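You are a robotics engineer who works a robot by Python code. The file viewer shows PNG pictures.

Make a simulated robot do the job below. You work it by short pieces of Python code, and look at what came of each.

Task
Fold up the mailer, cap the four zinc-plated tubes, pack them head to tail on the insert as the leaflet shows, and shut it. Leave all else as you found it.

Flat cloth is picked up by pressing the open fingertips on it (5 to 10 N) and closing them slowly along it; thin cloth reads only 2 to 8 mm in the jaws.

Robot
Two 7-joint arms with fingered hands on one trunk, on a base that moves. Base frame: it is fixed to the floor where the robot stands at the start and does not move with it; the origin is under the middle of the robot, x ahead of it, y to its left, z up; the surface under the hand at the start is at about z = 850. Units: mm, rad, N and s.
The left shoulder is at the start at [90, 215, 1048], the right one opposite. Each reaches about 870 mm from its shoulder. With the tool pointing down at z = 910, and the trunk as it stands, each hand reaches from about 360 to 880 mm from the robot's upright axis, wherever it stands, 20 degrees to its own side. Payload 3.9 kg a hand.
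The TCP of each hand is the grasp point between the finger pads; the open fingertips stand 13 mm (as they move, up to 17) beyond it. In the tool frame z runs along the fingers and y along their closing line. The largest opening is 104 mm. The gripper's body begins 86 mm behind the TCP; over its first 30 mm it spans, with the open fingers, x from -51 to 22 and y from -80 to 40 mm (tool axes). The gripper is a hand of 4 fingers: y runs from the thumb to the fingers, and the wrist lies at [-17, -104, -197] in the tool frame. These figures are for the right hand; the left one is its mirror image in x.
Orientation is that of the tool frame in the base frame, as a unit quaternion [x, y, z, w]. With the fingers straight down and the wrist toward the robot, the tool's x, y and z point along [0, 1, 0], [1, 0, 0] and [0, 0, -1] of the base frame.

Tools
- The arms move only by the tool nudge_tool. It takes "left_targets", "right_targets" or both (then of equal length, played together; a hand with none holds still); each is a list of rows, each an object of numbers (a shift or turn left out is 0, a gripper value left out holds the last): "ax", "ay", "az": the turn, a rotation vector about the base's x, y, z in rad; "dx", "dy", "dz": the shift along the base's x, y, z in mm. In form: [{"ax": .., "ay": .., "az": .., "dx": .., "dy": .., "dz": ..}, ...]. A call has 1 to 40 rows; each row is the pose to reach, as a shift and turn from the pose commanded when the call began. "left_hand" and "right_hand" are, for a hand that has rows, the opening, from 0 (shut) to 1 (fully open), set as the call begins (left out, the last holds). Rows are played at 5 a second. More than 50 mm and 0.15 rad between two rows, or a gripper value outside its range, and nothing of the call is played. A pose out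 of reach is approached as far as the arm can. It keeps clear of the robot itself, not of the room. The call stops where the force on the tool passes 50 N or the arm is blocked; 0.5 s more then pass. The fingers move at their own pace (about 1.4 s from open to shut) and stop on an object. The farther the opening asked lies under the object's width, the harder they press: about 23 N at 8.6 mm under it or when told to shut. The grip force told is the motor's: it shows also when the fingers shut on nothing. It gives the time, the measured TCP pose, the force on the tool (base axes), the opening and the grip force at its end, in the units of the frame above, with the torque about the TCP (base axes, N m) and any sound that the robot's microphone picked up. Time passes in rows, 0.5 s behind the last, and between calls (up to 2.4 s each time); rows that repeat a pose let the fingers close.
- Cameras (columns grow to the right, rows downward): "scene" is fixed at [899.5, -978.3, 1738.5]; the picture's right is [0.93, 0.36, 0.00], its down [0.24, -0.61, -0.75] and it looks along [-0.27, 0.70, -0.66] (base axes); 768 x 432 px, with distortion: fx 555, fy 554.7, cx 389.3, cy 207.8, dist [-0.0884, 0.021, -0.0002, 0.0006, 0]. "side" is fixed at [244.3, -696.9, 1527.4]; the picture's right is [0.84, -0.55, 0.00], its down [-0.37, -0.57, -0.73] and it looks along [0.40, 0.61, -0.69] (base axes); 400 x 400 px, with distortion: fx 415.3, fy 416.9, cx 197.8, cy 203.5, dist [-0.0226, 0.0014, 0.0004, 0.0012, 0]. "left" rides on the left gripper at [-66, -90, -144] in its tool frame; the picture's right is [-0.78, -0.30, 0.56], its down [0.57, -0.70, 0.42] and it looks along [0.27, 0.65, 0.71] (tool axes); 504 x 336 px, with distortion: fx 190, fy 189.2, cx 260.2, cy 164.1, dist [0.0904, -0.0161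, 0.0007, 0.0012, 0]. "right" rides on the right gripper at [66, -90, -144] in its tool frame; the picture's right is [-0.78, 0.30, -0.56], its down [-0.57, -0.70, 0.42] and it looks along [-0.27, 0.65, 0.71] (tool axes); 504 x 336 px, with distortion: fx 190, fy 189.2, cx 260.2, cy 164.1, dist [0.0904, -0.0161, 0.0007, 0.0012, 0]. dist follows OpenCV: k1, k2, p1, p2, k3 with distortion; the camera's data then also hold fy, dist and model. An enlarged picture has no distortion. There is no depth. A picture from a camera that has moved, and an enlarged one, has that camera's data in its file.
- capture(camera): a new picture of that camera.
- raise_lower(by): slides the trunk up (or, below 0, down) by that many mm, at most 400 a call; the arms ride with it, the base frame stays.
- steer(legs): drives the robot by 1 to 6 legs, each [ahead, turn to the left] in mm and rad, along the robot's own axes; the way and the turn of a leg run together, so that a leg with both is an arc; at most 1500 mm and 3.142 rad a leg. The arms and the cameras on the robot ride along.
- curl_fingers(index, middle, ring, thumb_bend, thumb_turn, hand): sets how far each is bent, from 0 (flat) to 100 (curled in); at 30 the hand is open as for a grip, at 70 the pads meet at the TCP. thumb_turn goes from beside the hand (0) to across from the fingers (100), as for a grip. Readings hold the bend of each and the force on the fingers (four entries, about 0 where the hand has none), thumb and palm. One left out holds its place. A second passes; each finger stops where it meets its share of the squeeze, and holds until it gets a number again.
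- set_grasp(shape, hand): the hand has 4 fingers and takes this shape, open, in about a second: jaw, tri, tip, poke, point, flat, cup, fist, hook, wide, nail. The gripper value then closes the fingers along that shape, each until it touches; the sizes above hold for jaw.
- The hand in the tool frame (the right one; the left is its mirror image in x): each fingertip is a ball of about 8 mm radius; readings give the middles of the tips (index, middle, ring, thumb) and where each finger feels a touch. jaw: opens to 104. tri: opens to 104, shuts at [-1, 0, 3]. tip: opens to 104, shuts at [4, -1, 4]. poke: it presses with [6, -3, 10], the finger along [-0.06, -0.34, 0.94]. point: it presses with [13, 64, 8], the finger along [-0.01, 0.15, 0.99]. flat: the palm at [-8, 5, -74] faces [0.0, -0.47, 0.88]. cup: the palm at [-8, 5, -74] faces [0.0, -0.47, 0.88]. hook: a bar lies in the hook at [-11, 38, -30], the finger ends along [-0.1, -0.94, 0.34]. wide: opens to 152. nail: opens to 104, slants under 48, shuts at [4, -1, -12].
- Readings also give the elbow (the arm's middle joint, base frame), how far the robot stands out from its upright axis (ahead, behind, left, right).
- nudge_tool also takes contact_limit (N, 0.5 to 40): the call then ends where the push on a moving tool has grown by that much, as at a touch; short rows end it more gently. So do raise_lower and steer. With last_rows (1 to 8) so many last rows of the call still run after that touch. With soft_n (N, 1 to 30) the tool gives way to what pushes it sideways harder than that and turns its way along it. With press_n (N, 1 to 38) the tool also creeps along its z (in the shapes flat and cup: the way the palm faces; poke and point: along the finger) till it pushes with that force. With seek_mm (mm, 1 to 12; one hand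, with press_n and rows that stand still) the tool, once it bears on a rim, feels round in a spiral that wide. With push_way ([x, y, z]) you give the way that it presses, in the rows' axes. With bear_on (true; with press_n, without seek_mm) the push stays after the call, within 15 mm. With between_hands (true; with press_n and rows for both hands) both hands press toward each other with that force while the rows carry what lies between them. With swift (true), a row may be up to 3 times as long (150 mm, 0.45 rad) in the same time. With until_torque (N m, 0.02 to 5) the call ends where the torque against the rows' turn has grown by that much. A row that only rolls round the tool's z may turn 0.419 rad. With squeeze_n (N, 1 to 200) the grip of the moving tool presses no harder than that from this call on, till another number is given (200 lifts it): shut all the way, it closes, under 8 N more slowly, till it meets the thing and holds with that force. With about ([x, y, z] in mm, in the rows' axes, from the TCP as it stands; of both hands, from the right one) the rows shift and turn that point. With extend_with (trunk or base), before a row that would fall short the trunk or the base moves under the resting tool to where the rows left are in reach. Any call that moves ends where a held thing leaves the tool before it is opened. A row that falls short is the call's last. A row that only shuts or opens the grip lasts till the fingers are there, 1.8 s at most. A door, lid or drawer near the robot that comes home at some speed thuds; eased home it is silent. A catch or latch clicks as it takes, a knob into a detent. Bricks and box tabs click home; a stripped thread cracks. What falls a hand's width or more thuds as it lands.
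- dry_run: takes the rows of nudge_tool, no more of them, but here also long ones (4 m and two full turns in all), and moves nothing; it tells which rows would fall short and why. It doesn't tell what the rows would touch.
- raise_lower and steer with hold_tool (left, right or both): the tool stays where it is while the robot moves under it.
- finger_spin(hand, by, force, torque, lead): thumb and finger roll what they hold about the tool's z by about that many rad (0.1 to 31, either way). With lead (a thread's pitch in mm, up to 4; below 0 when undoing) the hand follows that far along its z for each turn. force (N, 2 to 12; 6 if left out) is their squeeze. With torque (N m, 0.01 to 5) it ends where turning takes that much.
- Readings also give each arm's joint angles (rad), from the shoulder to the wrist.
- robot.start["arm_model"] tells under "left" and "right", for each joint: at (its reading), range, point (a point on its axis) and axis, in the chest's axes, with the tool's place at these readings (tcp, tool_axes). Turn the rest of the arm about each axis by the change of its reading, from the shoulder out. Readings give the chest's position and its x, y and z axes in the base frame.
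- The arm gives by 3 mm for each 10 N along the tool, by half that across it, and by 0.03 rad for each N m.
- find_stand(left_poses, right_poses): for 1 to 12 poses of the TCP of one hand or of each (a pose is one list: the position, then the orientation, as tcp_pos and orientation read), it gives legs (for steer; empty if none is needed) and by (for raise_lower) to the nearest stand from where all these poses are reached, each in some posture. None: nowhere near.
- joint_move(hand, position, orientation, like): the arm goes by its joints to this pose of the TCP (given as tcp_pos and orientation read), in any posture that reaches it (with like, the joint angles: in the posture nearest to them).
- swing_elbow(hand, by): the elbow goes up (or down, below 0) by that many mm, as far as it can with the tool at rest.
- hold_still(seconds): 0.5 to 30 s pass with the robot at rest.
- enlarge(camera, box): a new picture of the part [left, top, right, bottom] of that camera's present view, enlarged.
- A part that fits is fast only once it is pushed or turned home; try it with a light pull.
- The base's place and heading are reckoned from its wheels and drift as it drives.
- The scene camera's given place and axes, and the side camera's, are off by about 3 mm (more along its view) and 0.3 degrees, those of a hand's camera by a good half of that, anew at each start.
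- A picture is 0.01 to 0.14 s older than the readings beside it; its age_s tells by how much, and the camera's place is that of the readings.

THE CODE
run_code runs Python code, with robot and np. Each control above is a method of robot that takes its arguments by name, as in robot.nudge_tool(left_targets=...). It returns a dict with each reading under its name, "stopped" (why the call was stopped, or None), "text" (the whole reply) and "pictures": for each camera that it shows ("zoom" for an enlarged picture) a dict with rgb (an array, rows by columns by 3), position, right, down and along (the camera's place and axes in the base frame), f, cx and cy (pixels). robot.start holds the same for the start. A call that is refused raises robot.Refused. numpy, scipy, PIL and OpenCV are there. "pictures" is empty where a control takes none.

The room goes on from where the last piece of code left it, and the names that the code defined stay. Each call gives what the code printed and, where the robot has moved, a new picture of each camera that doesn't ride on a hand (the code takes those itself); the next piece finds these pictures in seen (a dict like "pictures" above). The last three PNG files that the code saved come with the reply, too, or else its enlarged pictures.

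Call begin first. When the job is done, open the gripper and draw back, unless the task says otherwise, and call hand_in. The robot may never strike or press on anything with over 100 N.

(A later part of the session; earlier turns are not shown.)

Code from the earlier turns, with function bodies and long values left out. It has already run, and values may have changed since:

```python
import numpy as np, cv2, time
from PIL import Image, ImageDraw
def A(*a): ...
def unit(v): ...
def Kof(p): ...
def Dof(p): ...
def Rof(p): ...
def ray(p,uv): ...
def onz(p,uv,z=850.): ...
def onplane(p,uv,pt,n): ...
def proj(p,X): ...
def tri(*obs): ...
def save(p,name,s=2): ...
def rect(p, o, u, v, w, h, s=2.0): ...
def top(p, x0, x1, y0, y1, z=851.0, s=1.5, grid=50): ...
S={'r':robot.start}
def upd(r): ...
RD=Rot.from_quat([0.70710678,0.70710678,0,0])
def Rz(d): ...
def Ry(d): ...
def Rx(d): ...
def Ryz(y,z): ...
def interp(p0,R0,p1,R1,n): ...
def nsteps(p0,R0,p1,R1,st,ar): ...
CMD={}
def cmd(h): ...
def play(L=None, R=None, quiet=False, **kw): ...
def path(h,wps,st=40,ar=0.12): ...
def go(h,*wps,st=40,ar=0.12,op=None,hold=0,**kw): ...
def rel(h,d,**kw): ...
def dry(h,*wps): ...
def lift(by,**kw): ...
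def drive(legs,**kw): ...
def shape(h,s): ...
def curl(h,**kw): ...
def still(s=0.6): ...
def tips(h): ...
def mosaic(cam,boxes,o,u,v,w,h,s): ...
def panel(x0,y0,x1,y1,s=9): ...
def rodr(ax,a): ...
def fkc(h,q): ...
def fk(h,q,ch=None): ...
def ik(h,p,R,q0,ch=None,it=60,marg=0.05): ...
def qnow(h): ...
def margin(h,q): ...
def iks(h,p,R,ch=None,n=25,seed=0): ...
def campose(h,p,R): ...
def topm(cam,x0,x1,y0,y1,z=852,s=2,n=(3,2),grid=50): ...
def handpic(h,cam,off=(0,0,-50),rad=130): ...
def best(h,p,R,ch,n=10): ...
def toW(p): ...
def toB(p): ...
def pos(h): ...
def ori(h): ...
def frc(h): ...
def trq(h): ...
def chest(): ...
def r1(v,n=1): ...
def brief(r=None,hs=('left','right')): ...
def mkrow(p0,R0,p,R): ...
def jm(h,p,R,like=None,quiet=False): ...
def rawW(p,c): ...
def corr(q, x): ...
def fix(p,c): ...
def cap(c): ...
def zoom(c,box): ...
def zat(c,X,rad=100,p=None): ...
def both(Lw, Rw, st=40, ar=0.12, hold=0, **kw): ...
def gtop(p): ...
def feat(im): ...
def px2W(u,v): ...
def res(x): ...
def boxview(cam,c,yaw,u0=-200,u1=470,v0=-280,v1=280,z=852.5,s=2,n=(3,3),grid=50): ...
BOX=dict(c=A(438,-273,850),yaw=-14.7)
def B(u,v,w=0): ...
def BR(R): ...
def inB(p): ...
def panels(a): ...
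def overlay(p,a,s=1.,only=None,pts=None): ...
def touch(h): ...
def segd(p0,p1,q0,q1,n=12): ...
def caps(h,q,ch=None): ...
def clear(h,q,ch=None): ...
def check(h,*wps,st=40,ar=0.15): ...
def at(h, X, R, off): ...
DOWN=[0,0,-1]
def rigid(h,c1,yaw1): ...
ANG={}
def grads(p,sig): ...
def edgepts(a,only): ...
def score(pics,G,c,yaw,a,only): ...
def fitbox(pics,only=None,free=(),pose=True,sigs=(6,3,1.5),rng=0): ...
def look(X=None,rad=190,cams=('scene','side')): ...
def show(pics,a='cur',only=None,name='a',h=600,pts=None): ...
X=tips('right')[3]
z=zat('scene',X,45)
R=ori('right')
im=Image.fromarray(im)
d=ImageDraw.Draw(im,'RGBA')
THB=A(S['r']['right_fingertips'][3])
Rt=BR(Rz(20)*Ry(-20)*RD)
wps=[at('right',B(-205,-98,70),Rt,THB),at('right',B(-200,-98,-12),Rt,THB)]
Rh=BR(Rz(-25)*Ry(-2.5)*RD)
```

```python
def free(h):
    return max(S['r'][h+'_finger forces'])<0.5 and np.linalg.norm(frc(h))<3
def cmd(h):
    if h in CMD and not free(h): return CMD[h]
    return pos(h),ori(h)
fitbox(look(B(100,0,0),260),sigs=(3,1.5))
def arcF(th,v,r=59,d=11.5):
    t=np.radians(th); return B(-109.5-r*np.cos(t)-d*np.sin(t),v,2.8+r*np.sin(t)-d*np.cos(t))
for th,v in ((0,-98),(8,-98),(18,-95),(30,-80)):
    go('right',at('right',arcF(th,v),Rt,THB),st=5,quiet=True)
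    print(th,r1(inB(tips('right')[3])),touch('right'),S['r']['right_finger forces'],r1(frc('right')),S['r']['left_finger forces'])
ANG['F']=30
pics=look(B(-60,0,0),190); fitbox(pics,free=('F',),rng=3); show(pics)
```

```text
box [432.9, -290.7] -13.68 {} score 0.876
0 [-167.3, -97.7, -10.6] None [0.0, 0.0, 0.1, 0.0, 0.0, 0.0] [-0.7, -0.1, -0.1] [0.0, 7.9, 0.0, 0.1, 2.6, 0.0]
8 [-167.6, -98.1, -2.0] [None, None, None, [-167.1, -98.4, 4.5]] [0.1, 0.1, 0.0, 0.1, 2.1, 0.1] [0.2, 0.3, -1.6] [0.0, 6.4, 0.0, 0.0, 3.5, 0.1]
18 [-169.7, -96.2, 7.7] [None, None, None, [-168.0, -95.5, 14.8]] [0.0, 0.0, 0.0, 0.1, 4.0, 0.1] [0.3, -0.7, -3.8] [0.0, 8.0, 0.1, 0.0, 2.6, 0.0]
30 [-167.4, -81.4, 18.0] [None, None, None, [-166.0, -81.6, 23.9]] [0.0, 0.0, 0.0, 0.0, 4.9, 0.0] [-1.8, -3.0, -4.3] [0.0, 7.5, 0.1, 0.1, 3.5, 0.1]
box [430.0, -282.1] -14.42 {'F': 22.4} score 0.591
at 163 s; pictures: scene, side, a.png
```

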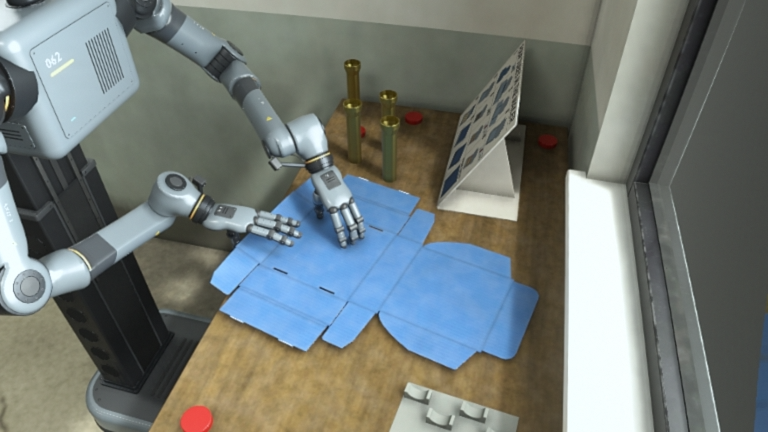

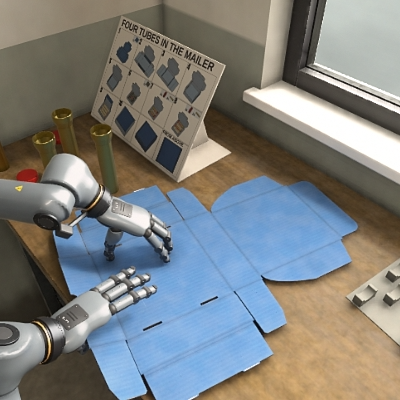

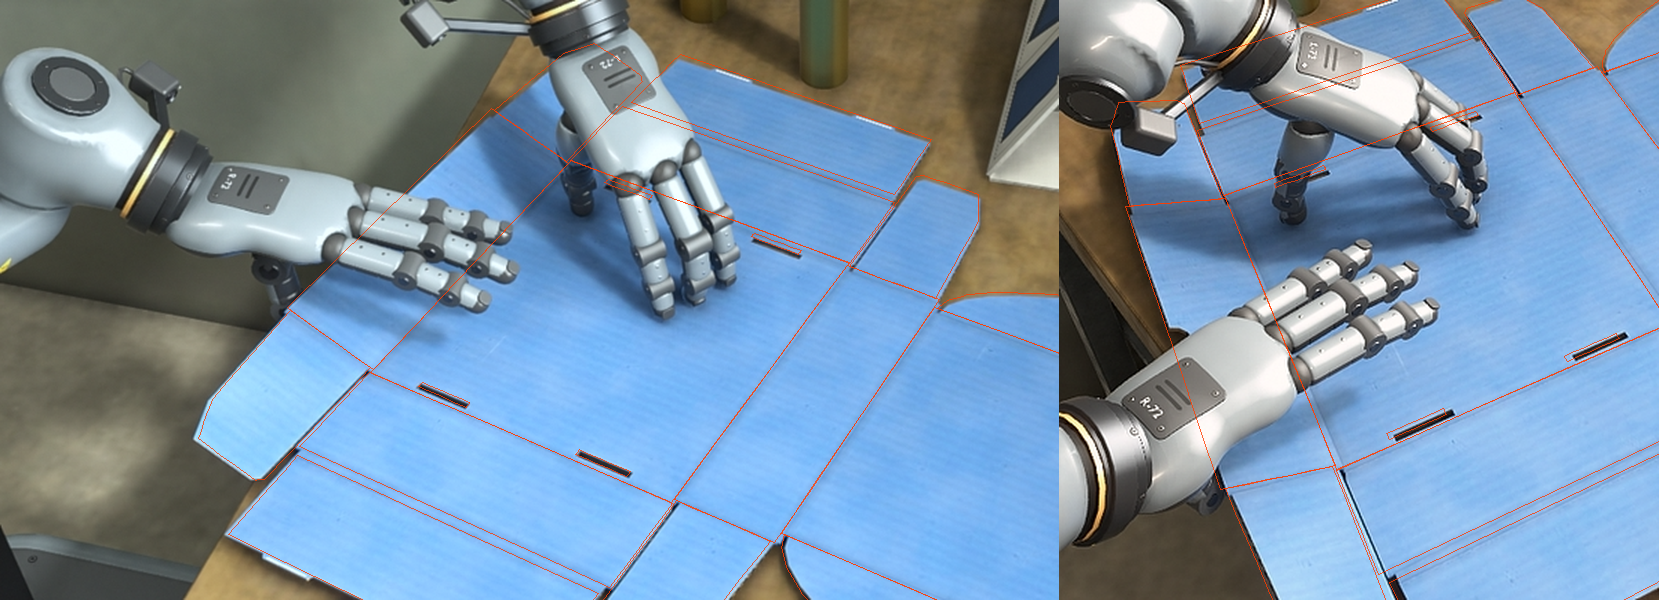

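```python
go('left',None,hold=6,press_n=19,bear_on=True,quiet=True); print(touch('left'),S['r']['left_finger forces'])
BOX['c']=A(432,-287,850); BOX['yaw']=-14
def logR(tag,i=3): print(tag,r1(inB(tips('right')[i])),touch('right'),S['r']['right_finger forces'],r1(frc('right')),S['r']['left_finger forces'],S['r']['stopped'],[k for k in S['r'] if 'reach' in k])
for th,v,yw in ((34,-68,10),(45,-58,2),(58,-55,0)):
    Rt=BR(Rz(yw)*Ry(-20)*RD)
    go('right',at('right',arcF(th,v,r=56),Rt,THB),st=5,ar=0.06,quiet=True); logR(th)
ANG['F']=55
pics=look(B(-60,0,0),190); fitbox(pics,free=('F',),rng=5); show(pics)
```

```text
[None, [40.3, 31.2, 3.0], None, [-79.8, 68.8, 2.4]] [0.1, 9.6, 0.0, 0.1, 8.9, 0.0]
34 [-164.9, -68.0, 21.3] [None, None, None, [-162.1, -69.3, 28.0]] [0.1, 0.1, 0.0, 0.1, 3.9, 0.1] [-2.2, -1.2, -4.2] [0.1, 10.5, 0.0, 0.0, 8.9, 0.0] None []
45 [-159.0, -58.5, 31.2] [None, None, None, [-156.5, -59.6, 36.0]] [0.0, 0.0, 0.0, 0.0, 4.5, 0.0] [-3.4, -1.5, -2.7] [0.0, 10.6, 0.0, 0.0, 8.4, 0.0] None []
58 [-150.8, -56.1, 42.3] [None, None, None, [-146.2, -56.1, 45.4]] [0.1, 0.1, 0.0, 0.0, 4.7, 0.0] [-3.9, -0.9, -4.0] [0.0, 10.8, 0.0, 0.0, 7.8, 0.0] None []
box [431.0, -285.2] -13.76 {'F': 52.7} score 0.602
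at 170 s; pictures: scene, side, a.png
```

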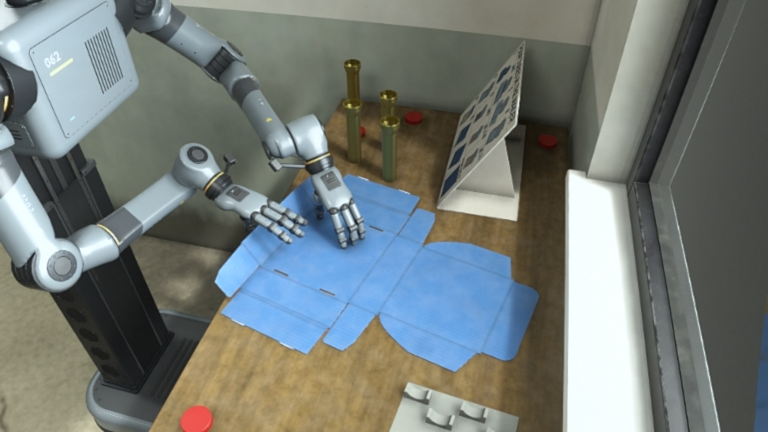

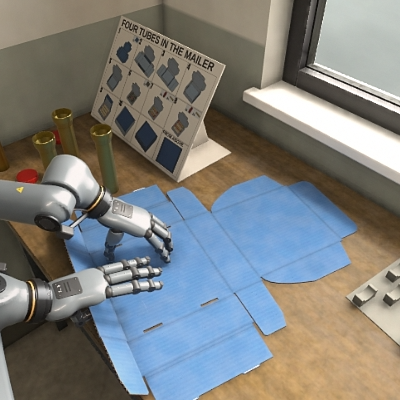

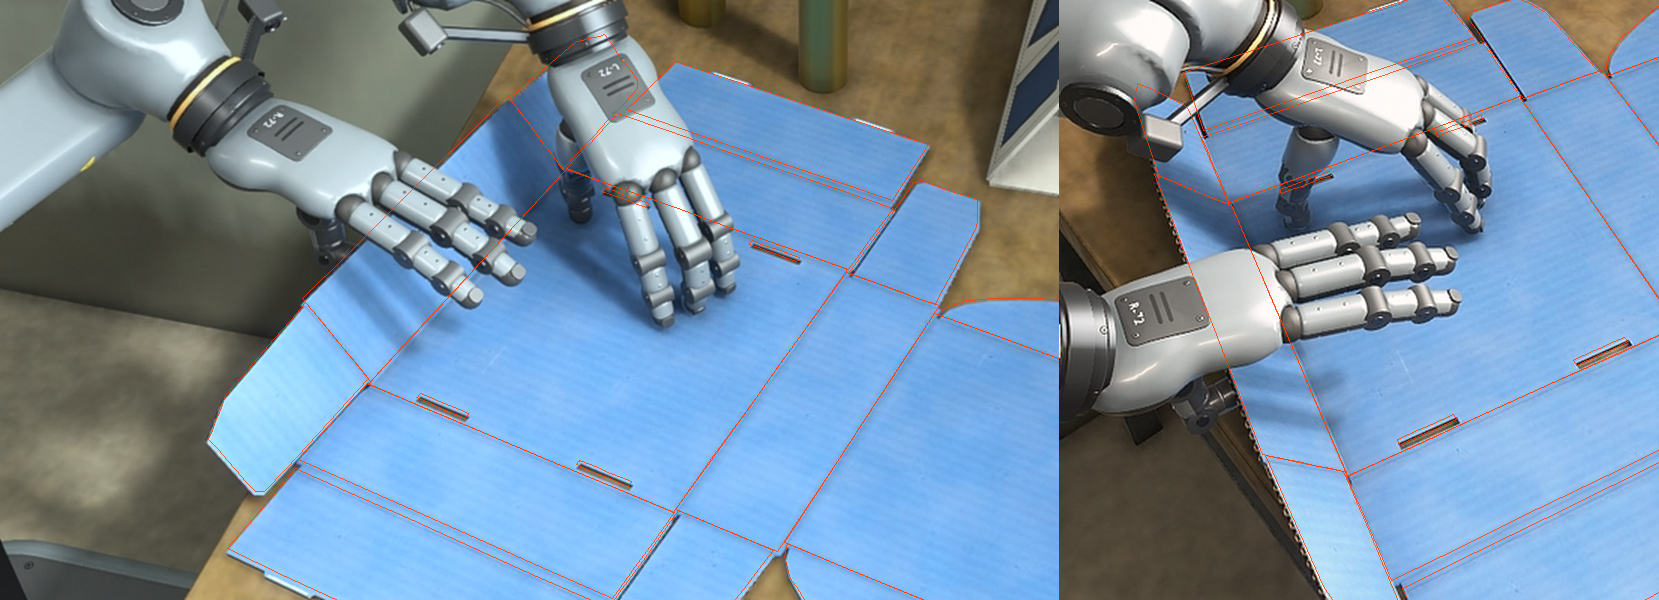

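```python
for th in (72,85,97):
    go('right',at('right',arcF(th,-55,r=55),Rt,THB),st=5,ar=0.06,quiet=True); logR(th)
ANG['F']=93
pics=look(B(-60,0,0),190); fitbox(pics,free=('F',),rng=3)
for th in (88,80,72,62):
    go('right',at('right',arcF(th,-55,r=55),Rt,THB),st=5,ar=0.06,quiet=True); logR(th)
ANG['F']=75
pics=look(B(-60,0,0),190); fitbox(pics,free=('F',),rng=8); show(pics)
```

```text
72 [-140.0, -54.7, 50.6] [None, None, None, [-135.7, -54.9, 52.6]] [0.1, 0.0, 0.0, 0.0, 4.5, 0.0] [-2.8, -0.5, -1.8] [0.0, 8.1, 0.0, 0.0, 9.9, 0.0] None []
85 [-128.8, -54.2, 56.1] [None, None, None, [-122.9, -54.8, 55.1]] [0.1, 0.1, 0.0, 0.0, 4.2, 0.0] [-4.6, -1.0, -2.9] [0.0, 8.8, 0.0, 0.1, 8.8, 0.0] None []
97 [-116.6, -53.4, 58.3] [None, None, None, [-108.6, -58.5, 52.0]] [0.0, 0.1, 0.1, 0.0, 4.2, 0.0] [-4.0, 0.6, -2.5] [0.0, 8.7, 0.0, 0.0, 9.9, 0.0] None []
box [431.2, -284.7] -13.77 {'F': 91.9} score 0.638
88 [-125.0, -54.3, 57.7] [None, None, None, [-116.4, -56.3, 54.7]] [0.0, 0.0, 0.1, 0.1, 1.9, 0.0] [-1.9, -0.4, 0.7] [0.0, 9.9, 0.1, 0.1, 9.4, 0.0] None []
80 [-131.1, -54.0, 54.1] [None, None, None, [-123.4, -54.2, 56.0]] [0.0, 0.0, 0.1, 0.0, 1.8, 0.1] [-2.2, -0.0, -0.2] [0.0, 9.2, 0.1, 0.0, 9.4, 0.1] None []
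72 [-138.2, -53.5, 50.5] [None, None, None, [-130.9, -53.2, 52.6]] [0.1, 0.1, 0.1, 0.0, 0.5, 0.1] [-1.3, -0.5, -0.6] [0.0, 10.8, 0.1, 0.0, 8.7, 0.1] None []
62 [-144.5, -54.2, 45.6] None [0.0, 0.1, 0.0, 0.1, 0.1, 0.0] [0.5, 0.5, 0.3] [0.0, 9.4, 0.0, 0.0, 8.9, 0.0] None []
box [431.5, -284.8] -13.7 {'F': 63.1} score 0.595
at 182 s; pictures: scene, side, a.png
```

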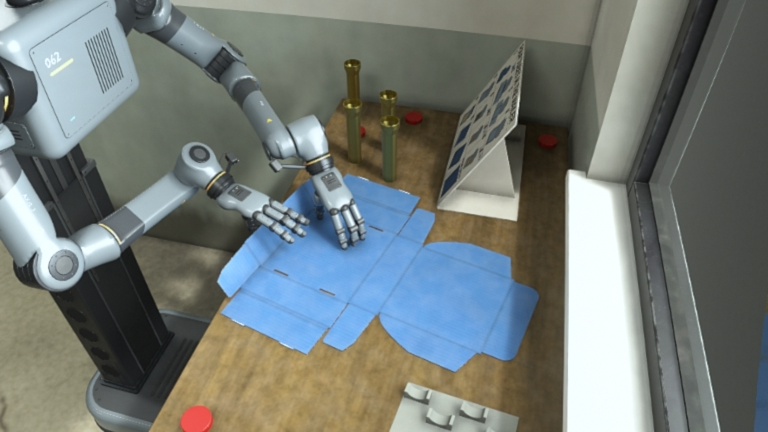

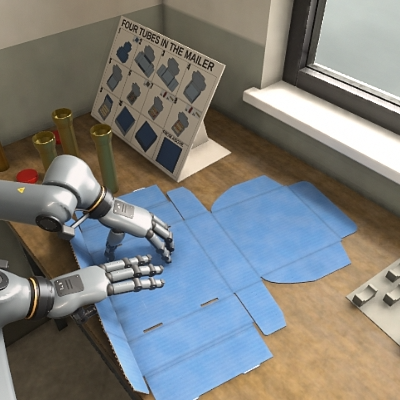

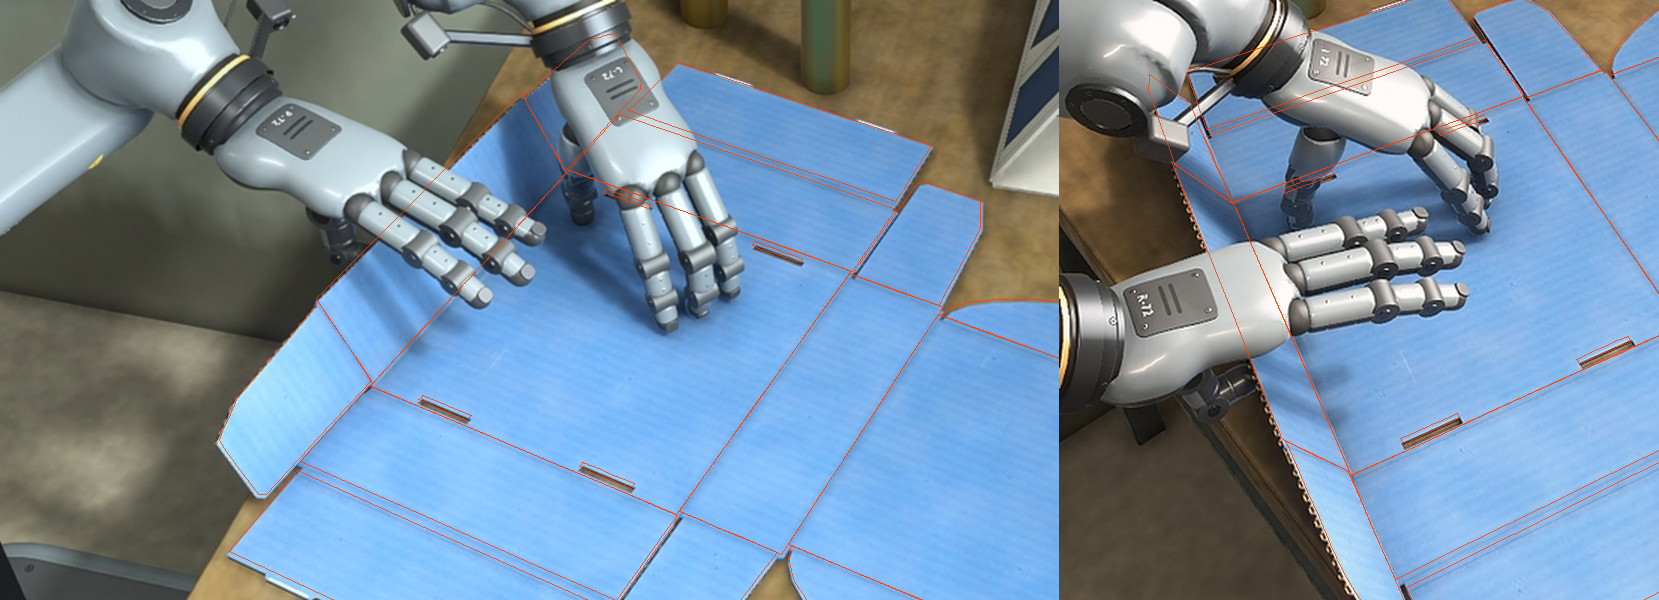

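```python
def hold(h,pose,n=18):
    p,R=pose
    go(h,(p+[0,0,12],R),quiet=True)
    rel(h,[0,0,-20],st=4,contact_limit=3,quiet=True)
    go(h,None,hold=5,press_n=n,bear_on=True,push_way=DOWN,quiet=True); print('hold',h,touch(h),S['r'][h+'_finger forces'])
rel('left',[0,0,15],quiet=True)
hold('left',(B(15,55,14),Rh))
def fold(ths,v=-55,r=55):
    for th in ths:
        go('right',at('right',arcF(th,v,r=r),Rt,THB),st=6,ar=0.06,quiet=True); logR(th)
Rt=BR(Rz(0)*Ry(-15)*RD)
fold((75,90,102,114,126))
ANG['F']=121
pics=look(B(-60,0,0),190); fitbox(pics,free=('F',),rng=4)
fold((112,98,86,76))
ANG['F']=90
pics=look(B(-60,0,0),190); fitbox(pics,free=('F',),rng=8); show(pics)
```

```text
hold left [None, [79.9, 36.1, 3.4], None, [-42.8, 79.7, 3.5]] [0.0, 7.6, 0.1, 0.0, 12.3, 0.0]
75 [-136.7, -55.7, 54.2] [None, None, None, [-129.8, -56.1, 56.4]] [0.0, 0.0, 0.0, 0.1, 0.9, 0.0] [-0.5, 0.3, -1.2] [0.0, 3.6, 0.0, 0.0, 13.8, 0.0] None []
90 [-123.1, -55.4, 58.8] [None, None, None, [-115.9, -57.3, 56.7]] [0.1, 0.1, 0.0, 0.0, 2.5, 0.0] [-2.6, 0.0, -1.4] [0.0, 4.4, 0.0, 0.1, 13.0, 0.1] None []
102 [-114.6, -55.6, 59.7] [None, None, None, [-107.0, -59.9, 53.8]] [0.0, 0.1, 0.0, 0.0, 3.4, 0.0] [-2.7, 0.7, -1.3] [0.0, 4.2, 0.0, 0.0, 12.7, 0.0] None []
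114 [-102.0, -56.9, 56.8] [None, None, None, [-93.5, -62.3, 50.3]] [0.0, 0.0, 0.0, 0.0, 3.9, 0.0] [-4.7, 0.3, 0.3] [0.1, 4.7, 0.0, 0.1, 12.3, 0.0] None []
126 [-90.2, -55.8, 54.5] [None, None, None, [-82.3, -62.0, 47.7]] [0.0, 0.0, 0.0, 0.0, 4.4, 0.0] [-5.4, 0.4, 0.8] [0.1, 5.7, 0.1, 0.0, 13.0, 0.0] None []
box [432.0, -285.1] -13.5 {'F': 122.0} score 0.649
112 [-101.2, -54.6, 57.4] [None, None, None, [-93.4, -59.3, 51.3]] [0.0, 0.0, 0.1, 0.0, 1.7, 0.1] [-2.3, 1.2, 0.7] [0.1, 6.0, 0.1, 0.1, 13.3, 0.1] None []
98 [-112.7, -56.5, 57.9] [None, None, None, [-104.4, -61.3, 51.9]] [0.0, 0.0, 0.0, 0.0, 0.9, 0.0] [-0.6, 0.1, 0.7] [0.0, 6.9, 0.0, 0.0, 12.3, 0.0] None []
86 [-124.3, -56.4, 57.6] None [0.0, 0.1, 0.0, 0.0, 0.1, 0.1] [0.6, -0.2, -1.2] [0.0, 5.7, 0.0, 0.1, 13.6, 0.0] None []
76 [-134.0, -55.1, 53.2] None [0.0, 0.1, 0.0, 0.0, 0.0, 0.1] [1.1, -0.7, 0.1] [0.1, 5.5, 0.0, 0.0, 12.5, 0.0] None []
box [432.6, -285.5] -13.39 {'F': 87.2} score 0.627
at 201 s; pictures: scene, side, a.png
```

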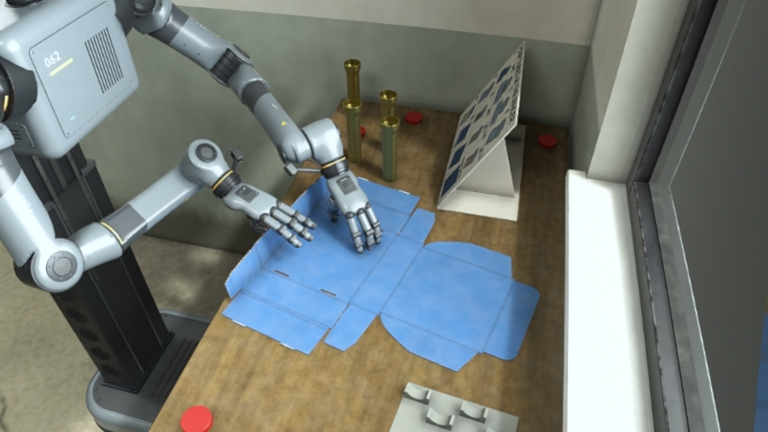

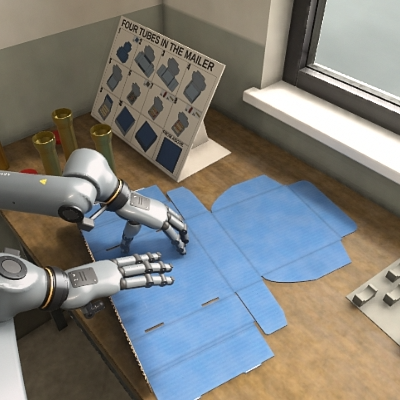

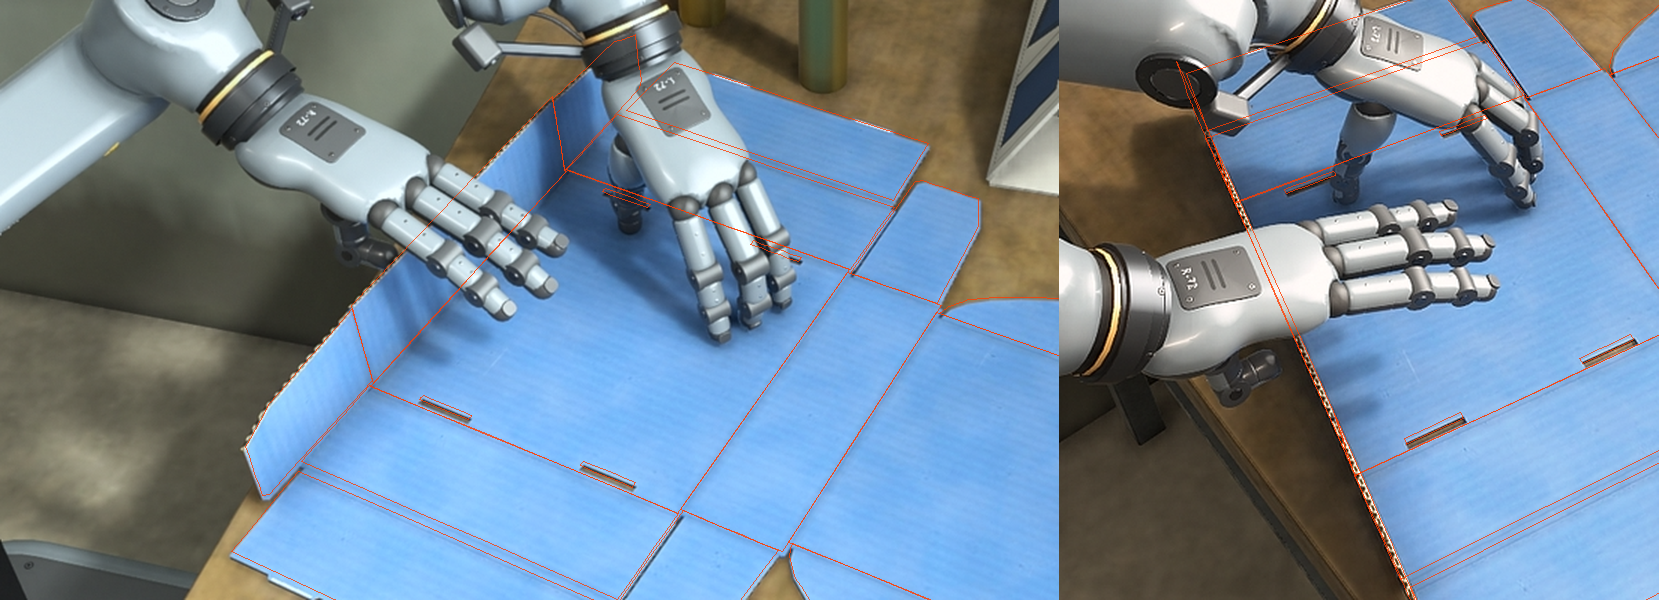

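```python
go('left',cmd('left')[0]+[0,0,110],([400,-150,1060],Rz(-25)*RD),quiet=True)
go('right',cmd('right')[0]+[-15,0,70],quiet=True)
shape('right','jaw'); still(1.5)
pics=look(B(0,0,0),230); fitbox(pics,free=('F',),rng=2)
Rg=BR(RD)
go('right',(B(-110,-30,110),Rg),op=0.5,hold=3,quiet=True); print(S['r']['right_fingertips'])
go('right',(B(-110.5,-30,45),Rg),st=15,quiet=True)
go('right',None,op=0,hold=5,squeeze_n=15); print(touch('right'),S['r']['right_fingertips'])
show(pics)
```

```text
jaw [[13.4, 61.0, 2.2], [-10.8, 62.9, 3.4], [-35.7, 67.3, -2.5], [-0.3, -58.3, 1.1]] [29.0, 28.0, 25.0, 32.0, 98.0]
box [432.0, -286.4] -13.29 {'F': 87.6} score 0.848
[[9.8, 33.1, 3.4], [-10.7, 33.6, 3.5], [-31.4, 33.2, 1.3], [-0.7, -33.1, 3.1]]
t 217.6 stopped: None
  right p [319.1, -289.6, 896.8] y [0.97, -0.23, 0.0] z [0.0, -0.0, -1.0] F [-0.2, 0.0, -0.2] op 0.0 g 14.6 ff [5.6, 5.9, 2.9, 0.0, 14.2, 0.1]
   left_mean force : [0.09, -0.07, 0.08]
   right_mean force : [0.05, 0.07, 0.08]
   right_touch : [[6.6, -0.9, 3.6], [-11.3, -1.7, 5.1], [-30.0, -1.7, 0.7], [-0.3, -3.9, 2.2]]
[[-110.0, -22.5, 43.2], [-110.8, -40.4, 41.7], [-110.7, -59.1, 46.2], [-113.0, -29.4, 44.6]] [[7.6, 5.3, 3.3], [-11.0, 4.8, 3.7], [-30.4, 4.7, 0.7], [-0.5, -10.2, 2.6]]
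at 218 s; pictures: scene, side, a.png
```

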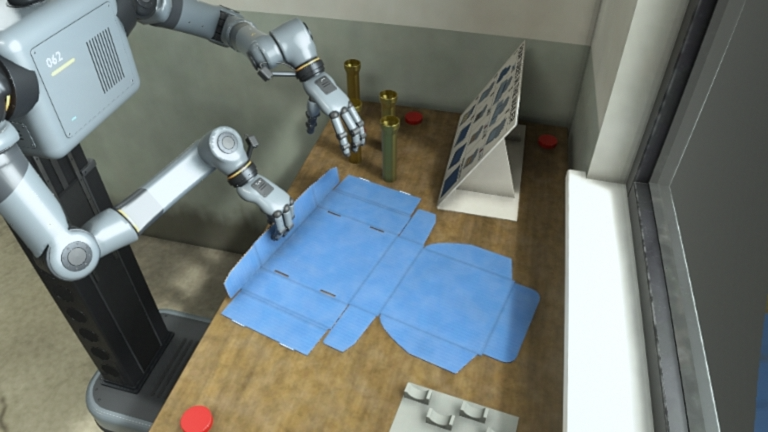

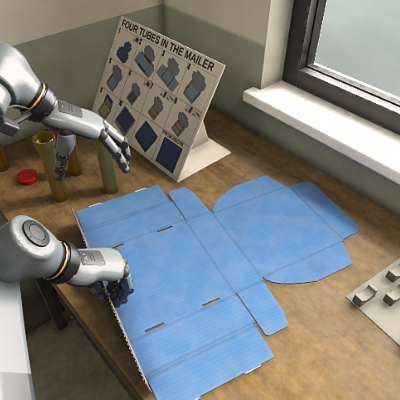

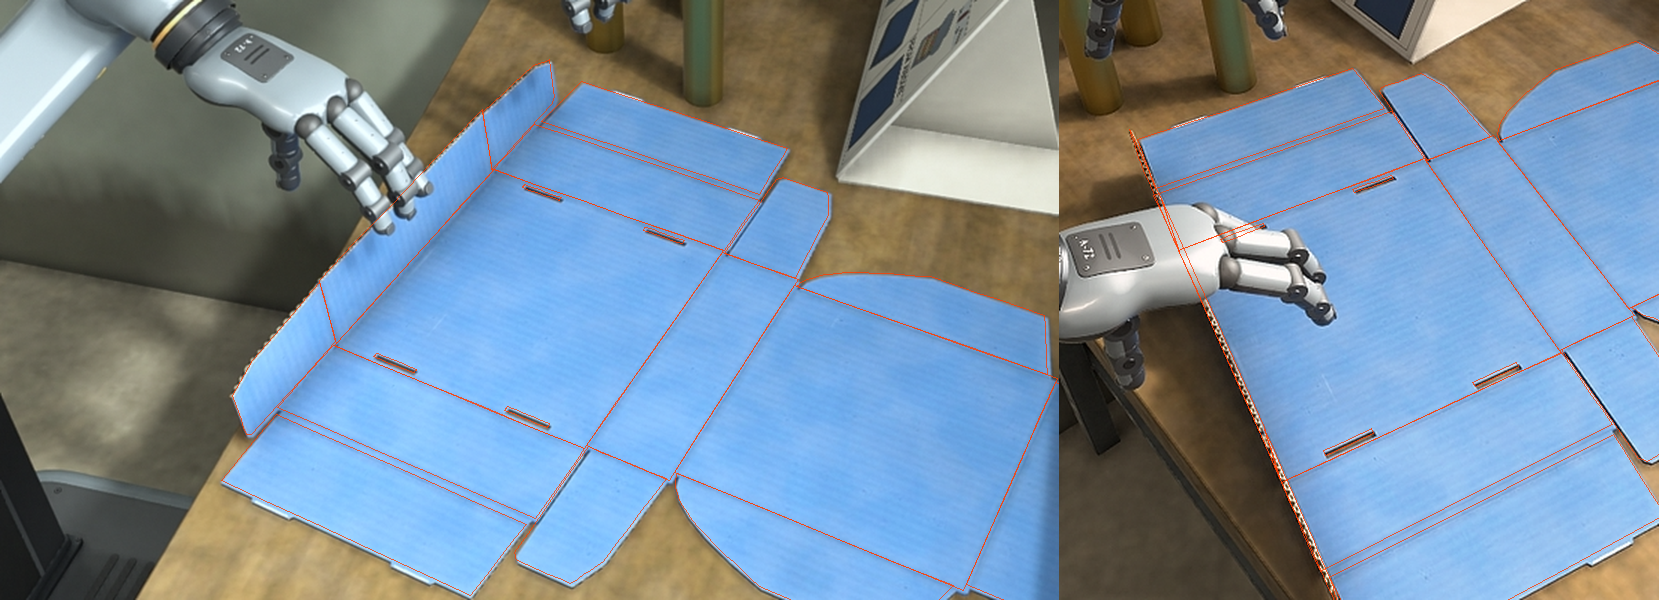

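```python
def slide(h,*tgs,st=10):
    for c1,yw in tgs:
        go(h,rigid(h,c1,yw),st=st,ar=0.04,quiet=True); BOX['c']=A(c1[0],c1[1],850); BOX['yaw']=yw
    brief(hs=[h])
slide('right',((420,-320),-9),((410,-345),0))
go('right',None,op=0.5,hold=3,quiet=True)
rel('right',[0,0,80],quiet=True)
pics=look(B(80,0,0),270); fitbox(pics,free=('F',),rng=8); show(pics)
```

```text
t 220.5 stopped: None
  right p [300.8, -376.2, 895.5] y [1.0, 0.0, -0.0] z [-0.0, -0.0, -1.0] F [0.5, 0.0, 0.6] op 0.0 g 15.3 ff [8.0, 5.2, 1.2, 0.0, 14.6, 0.0]
   right_touch : [[7.7, 0.2, 3.3], [-11.7, -0.5, 5.6], [-28.4, -4.4, 1.2], [-1.9, -4.3, 1.5]]
box [412.5, -356.8] -5.03 {'F': 85.3} score 0.912
at 224 s; pictures: scene, side, a.png
```

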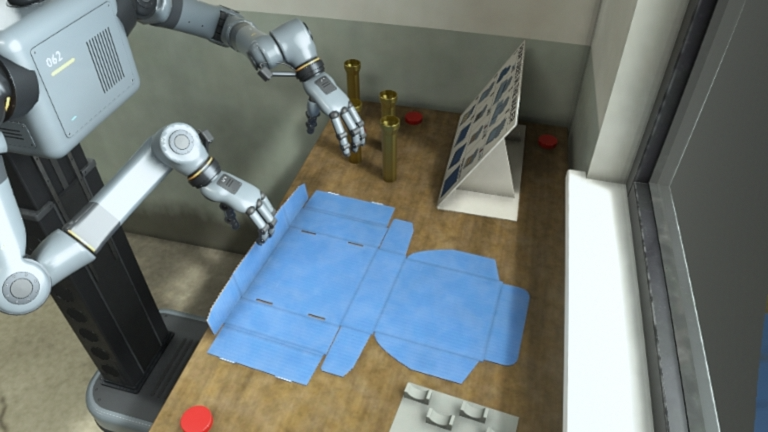

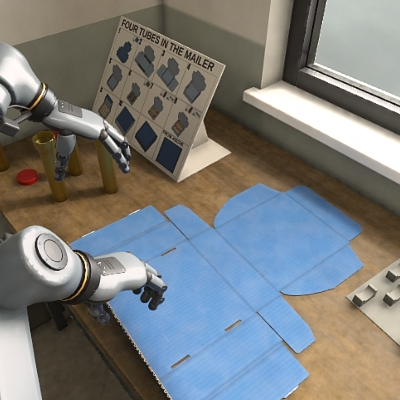

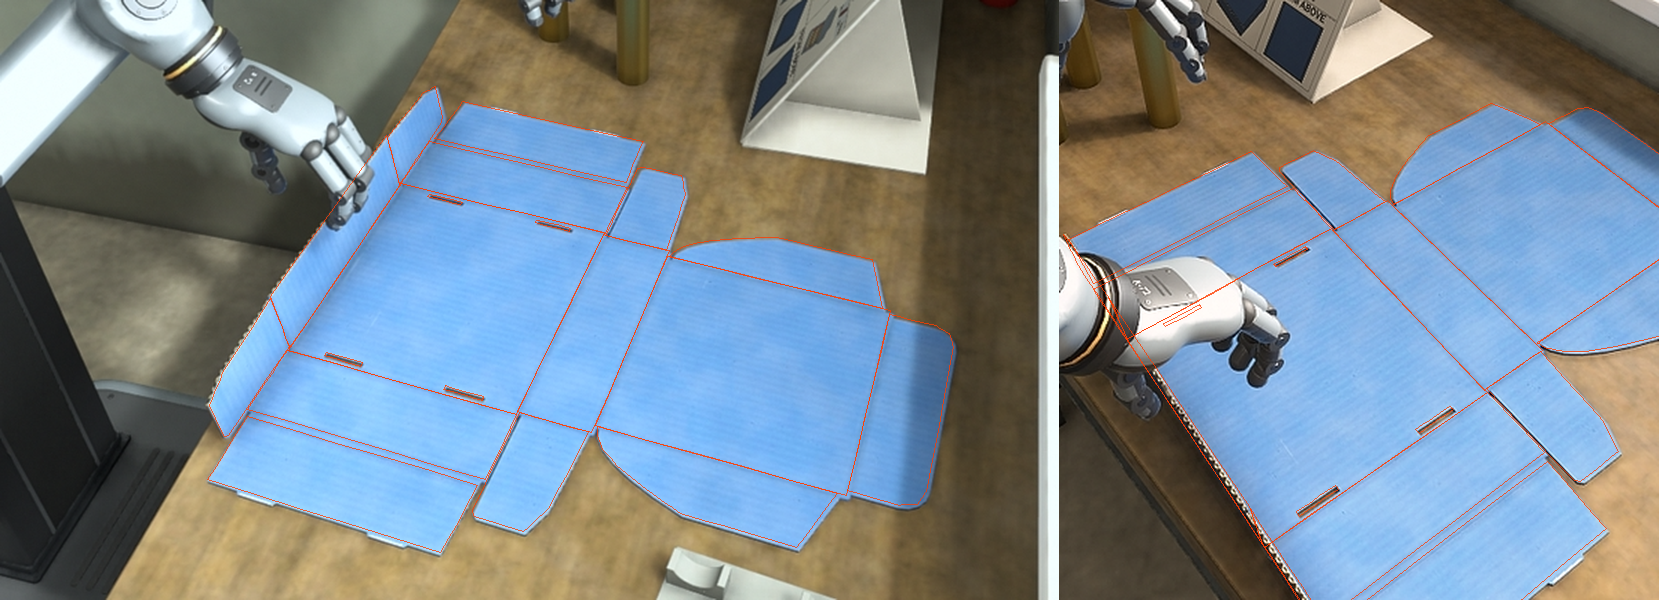

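```python
def grabF(h='right',v=-30,w=45,sq=15):
    uu=-110.5-w*np.cos(np.radians(ANG['F']))*0.7
    go(h,(B(uu,v,110),BR(RD)),op=0.5,hold=1,quiet=True)
    go(h,(B(uu,v,w),BR(RD)),st=15,quiet=True)
    go(h,None,op=0,hold=5,squeeze_n=sq,quiet=True); print(S['r'][h+'_finger forces'])
def letgo(h,op=0.5,up=80):
    go(h,None,op=op,hold=3,quiet=True); rel(h,[0,0,up],quiet=True)
grabF()
slide('right',((410,-335),6))
letgo('right')
BOX['c']=A(410,-342,850); BOX['yaw']=2
shape('right','nail'); go('right',None,op=0.42,hold=5,quiet=True); curl('right',index=0,middle=0,ring=0); still(5); print(S['r']['right_fingertips'])
pics=look(B(80,0,0),270); fitbox(pics,free=('F',),rng=8); show(pics)
```

```text
[5.8, 7.2, 0.7, 0.0, 13.6, 0.0]
t 230.7 stopped: None
  right p [298.4, -373.5, 894.8] y [0.99, 0.1, 0.0] z [0.0, 0.0, -1.0] F [-0.7, -0.4, 1.4] op 0.0 g 14.9 ff [8.9, 4.6, 0.0, 0.0, 13.8, 0.0]
   right_touch : [[8.4, 1.6, 4.4], [-9.9, -2.0, 5.2], None, [-1.2, -2.5, 2.4]]
nail [[12.2, 57.1, 2.9], [-11.7, -3.7, -41.7], [-30.7, -6.4, -48.8], [0.0, -59.6, 1.2]] [32.0, 91.0, 92.0, 30.0, 98.0]
[[10.9, 42.7, -6.6], [-11.4, 3.8, -30.3], [-30.4, -3.2, -38.0], [0.4, -30.9, -12.9]] [47.0, 83.0, 86.0, 41.0, 100.0] [0.0, 0.1, 0.0, 0.0, 0.0, 0.0]
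[[16.7, 95.8, -23.6], [-10.6, 79.8, -6.3], [-36.3, 68.6, -11.9], [0.4, -30.9, -12.9]]
box [409.8, -356.5] -5.08 {'F': 88.4} score 0.925
at 244 s; pictures: scene, side, a.png
```

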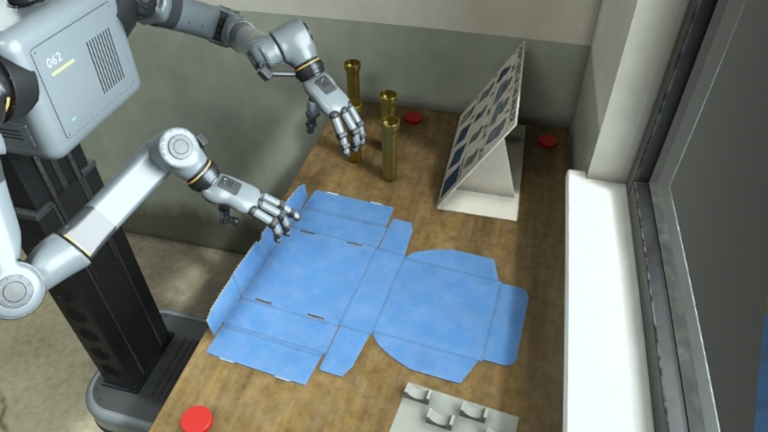

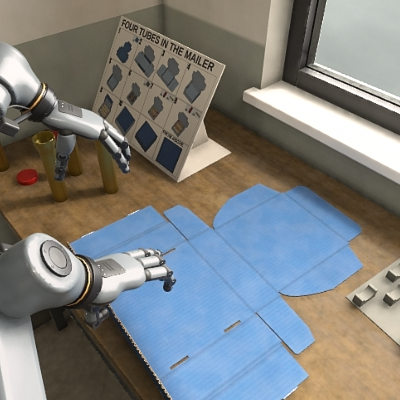

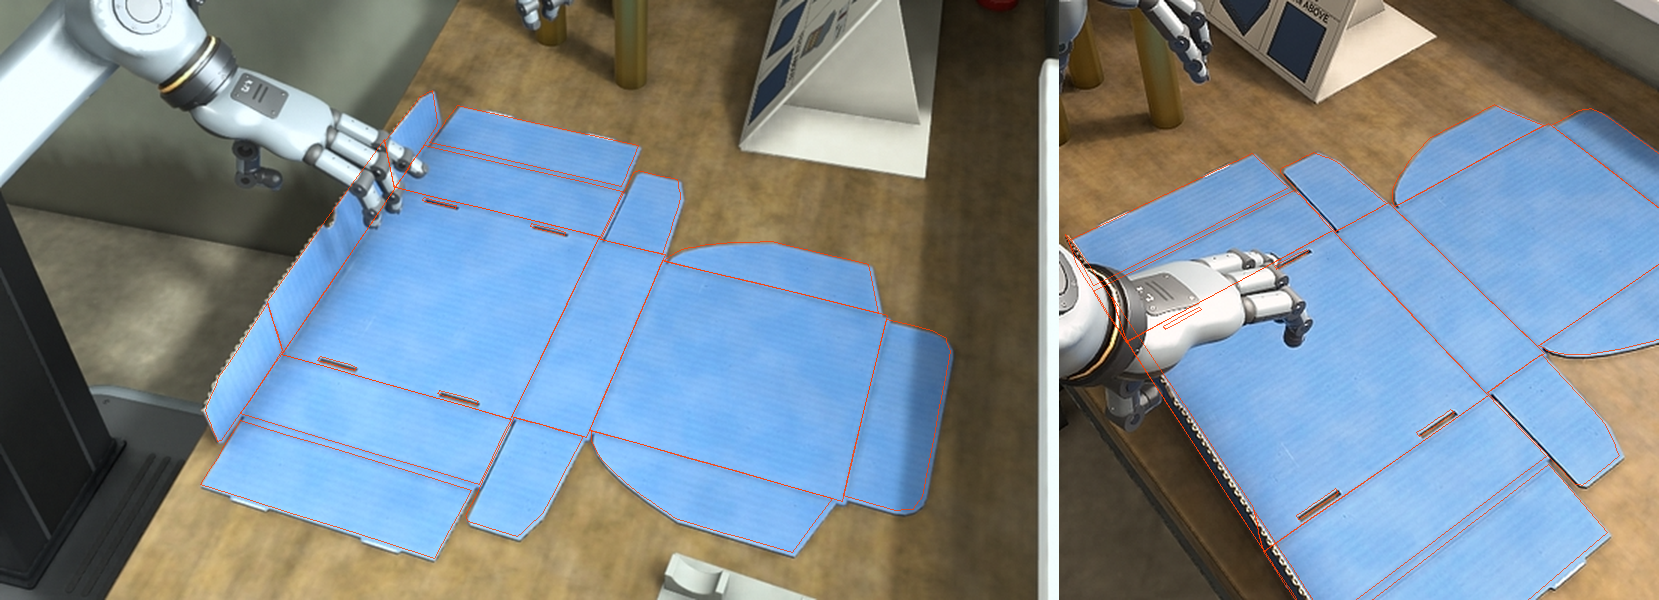

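```python
still(4); print(S['r']['right_fingertips']); THB=A(S['r']['right_fingertips'][3])
Rh=BR(Rz(-30)*Ry(-1.5)*RD)
Rt=BR(Rz(69)*Ry(-3)*RD); nrm=A(np.cos(np.radians(69)),np.sin(np.radians(69)),0)
E=A(235,-146.6,0)
w1=[at('right',B(*(E-nrm*20+[0,0,130])),Rt,THB),at('right',B(*(E-nrm*20+[0,0,22])),Rt,THB)]
if check('right',*w1): go('right',*w1)
if check('left',(B(15,25,120),Rh),(B(15,25,14),Rh)):
    go('left',(B(15,25,120),Rh),quiet=True); hold('left',(B(15,25,14),Rh),16)
rel('right',[0,0,-20],st=3,contact_limit=2); print(touch('right'),inB(tips('right')[3]),[r1(inB(t)) for t in tips('right')])
show([zat('scene',tips('right')[3],60),zat('right',tips('right')[3],50)],pts=tips('right')[3])
```

```text
[[16.7, 95.8, -23.6], [-11.0, 104.5, -19.1], [-38.7, 97.6, -23.9], [0.4, -30.9, -12.9]]
check right IK FAIL clear (47, 'palm-table') joint margin 0.13 q [1.13, 0.23, -0.69, 0.17, 1.66, -1.0, -1.4]
check left ok clear (53, 'palm-table') joint margin 0.29 q [0.43, 0.49, -0.96, 1.66, 0.33, -0.88, 0.5]
hold left [None, [76.3, 2.8, 3.8], None, [-35.7, 56.5, 3.0]] [0.1, 10.0, 0.0, 0.0, 7.3, 0.1]
t 256.1 stopped: None
  right p [300.1, -375.6, 951.8] y [0.99, 0.1, 0.0] z [0.0, 0.0, -1.0] F [0.2, -0.3, -0.7] op 112.5 g 0.1 ff [0.1, 0.0, 0.0, 0.0, 0.0, 0.1]
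   left_still pressing with : 16
   left_touch : [None, [8.4, 65.3, 12.2], None, [-3.7, -65.5, 7.5]]
None [-138.   -34.4  114.6] [[-16.8, 6.0, 125.7], [-2.9, -19.5, 121.1], [-4.3, -48.0, 125.7], [-138.0, -34.4, 114.6]]
at 256 s; pictures: scene, side, a.png
```

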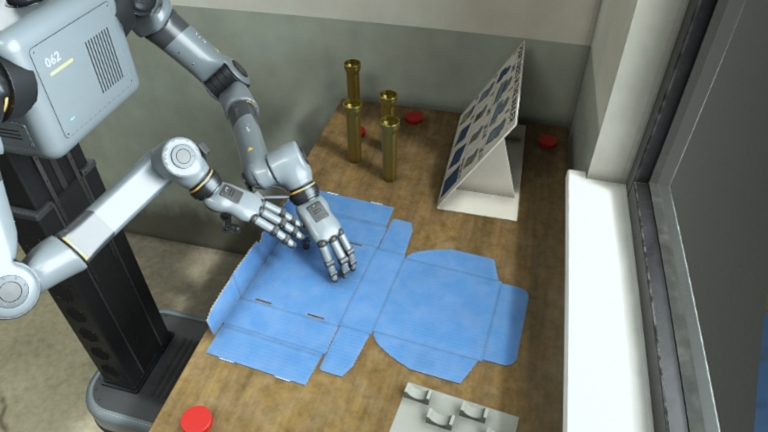

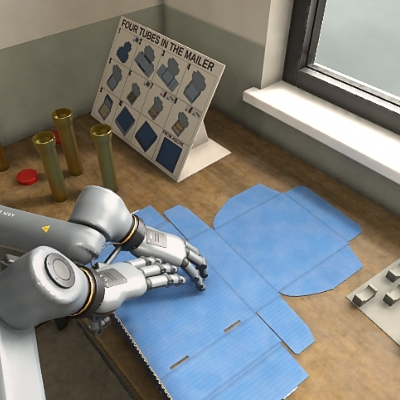

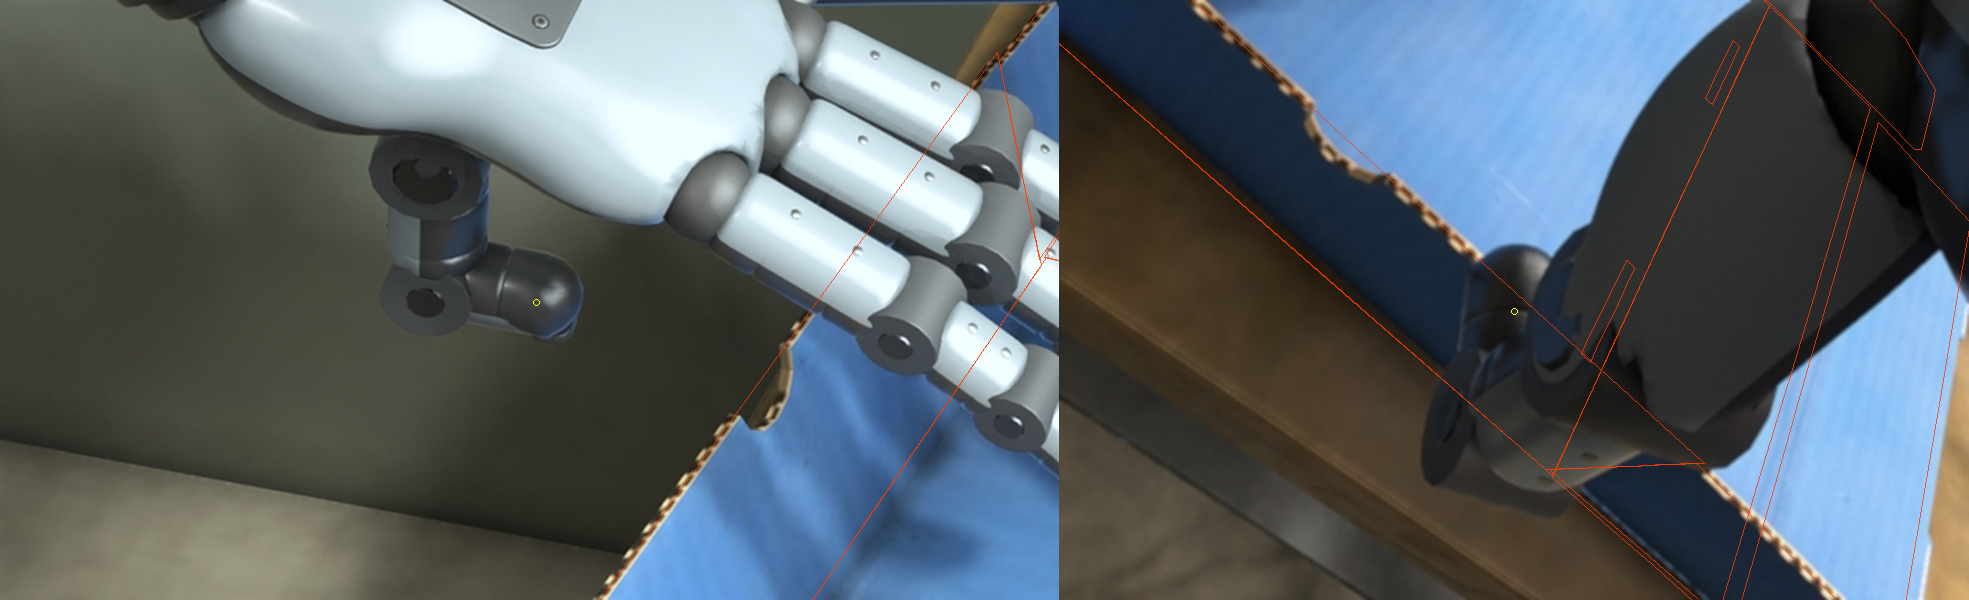

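```python
go('right',cmd('right')[0]+[0,-90,30],([380,-560,1020],Rz(35)*RD),quiet=True)
go('left',cmd('left')[0]+[0,0,120],([400,-240,1040],Rz(-30)*RD),quiet=True)
lift(-90)
drive([[90,0]])
print(chest()[0],clear('left',qnow('left')))
def calib_check():
    c0,y0=BOX['c'].copy(),BOX['yaw']; out={}
    for cam in ('scene','side','left','right'):
        BOX['c'],BOX['yaw']=c0.copy(),y0
        print(cam,end=' '); p=cap(cam) if cam in ('left','right') else zat(cam,B(80,0,0),270)
        fitbox([p],sigs=(2,1) if cam in ('left','right') else (3,1.5)); out[cam]=(BOX['c'].copy(),BOX['yaw'],p)
    BOX['c'],BOX['yaw']=c0,y0
    return out
cc=calib_check(); show([cc['left'][2],cc['right'][2]])
```

```text
t 264.6 stopped: None
  left p [396.7, -238.7, 938.6] y [0.87, -0.5, -0.01] z [-0.01, 0.0, -1.0] F [-0.1, 1.0, 0.6] op 93.4 g 0.0 ff [0.1, 0.1, 0.0, 0.1, 0.0, 0.0]
  right p [379.4, -560.4, 929.1] y [0.82, 0.57, -0.0] z [-0.0, -0.0, -1.0] F [-0.1, -0.1, -0.2] op 112.5 g 0.0 ff [0.0, 0.0, 0.1, 0.0, 0.1, 0.0]
[-71.9, -353.4, 1231.6]
t 266.3 stopped: None
  left p [485.0, -240.2, 938.5] y [0.87, -0.5, -0.01] z [-0.01, 0.0, -1.0] F [0.7, 0.2, 0.4] op 93.4 g 0.1 ff [0.1, 0.1, 0.1, 0.1, 0.1, 0.0]
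  right p [466.9, -561.4, 929.3] y [0.82, 0.57, -0.0] z [-0.0, -0.0, -1.0] F [0.2, 0.1, 0.0] op 112.5 g 0.0 ff [0.0, 0.0, 0.0, 0.0, 0.0, 0.0]
[12.8, -339.2, 0.13]
[ -31.  -341.4 1232.5] (92, 'fore-tubeB')
scene box [410.5, -356.7] -5.05 {} score 0.466
side box [409.0, -354.5] -5.48 {} score 0.462
left box [410.0, -355.1] -5.45 {} score 0.26
right box [409.3, -355.1] -5.32 {} score 0.243
at 270 s; pictures: scene, side, a.png
```

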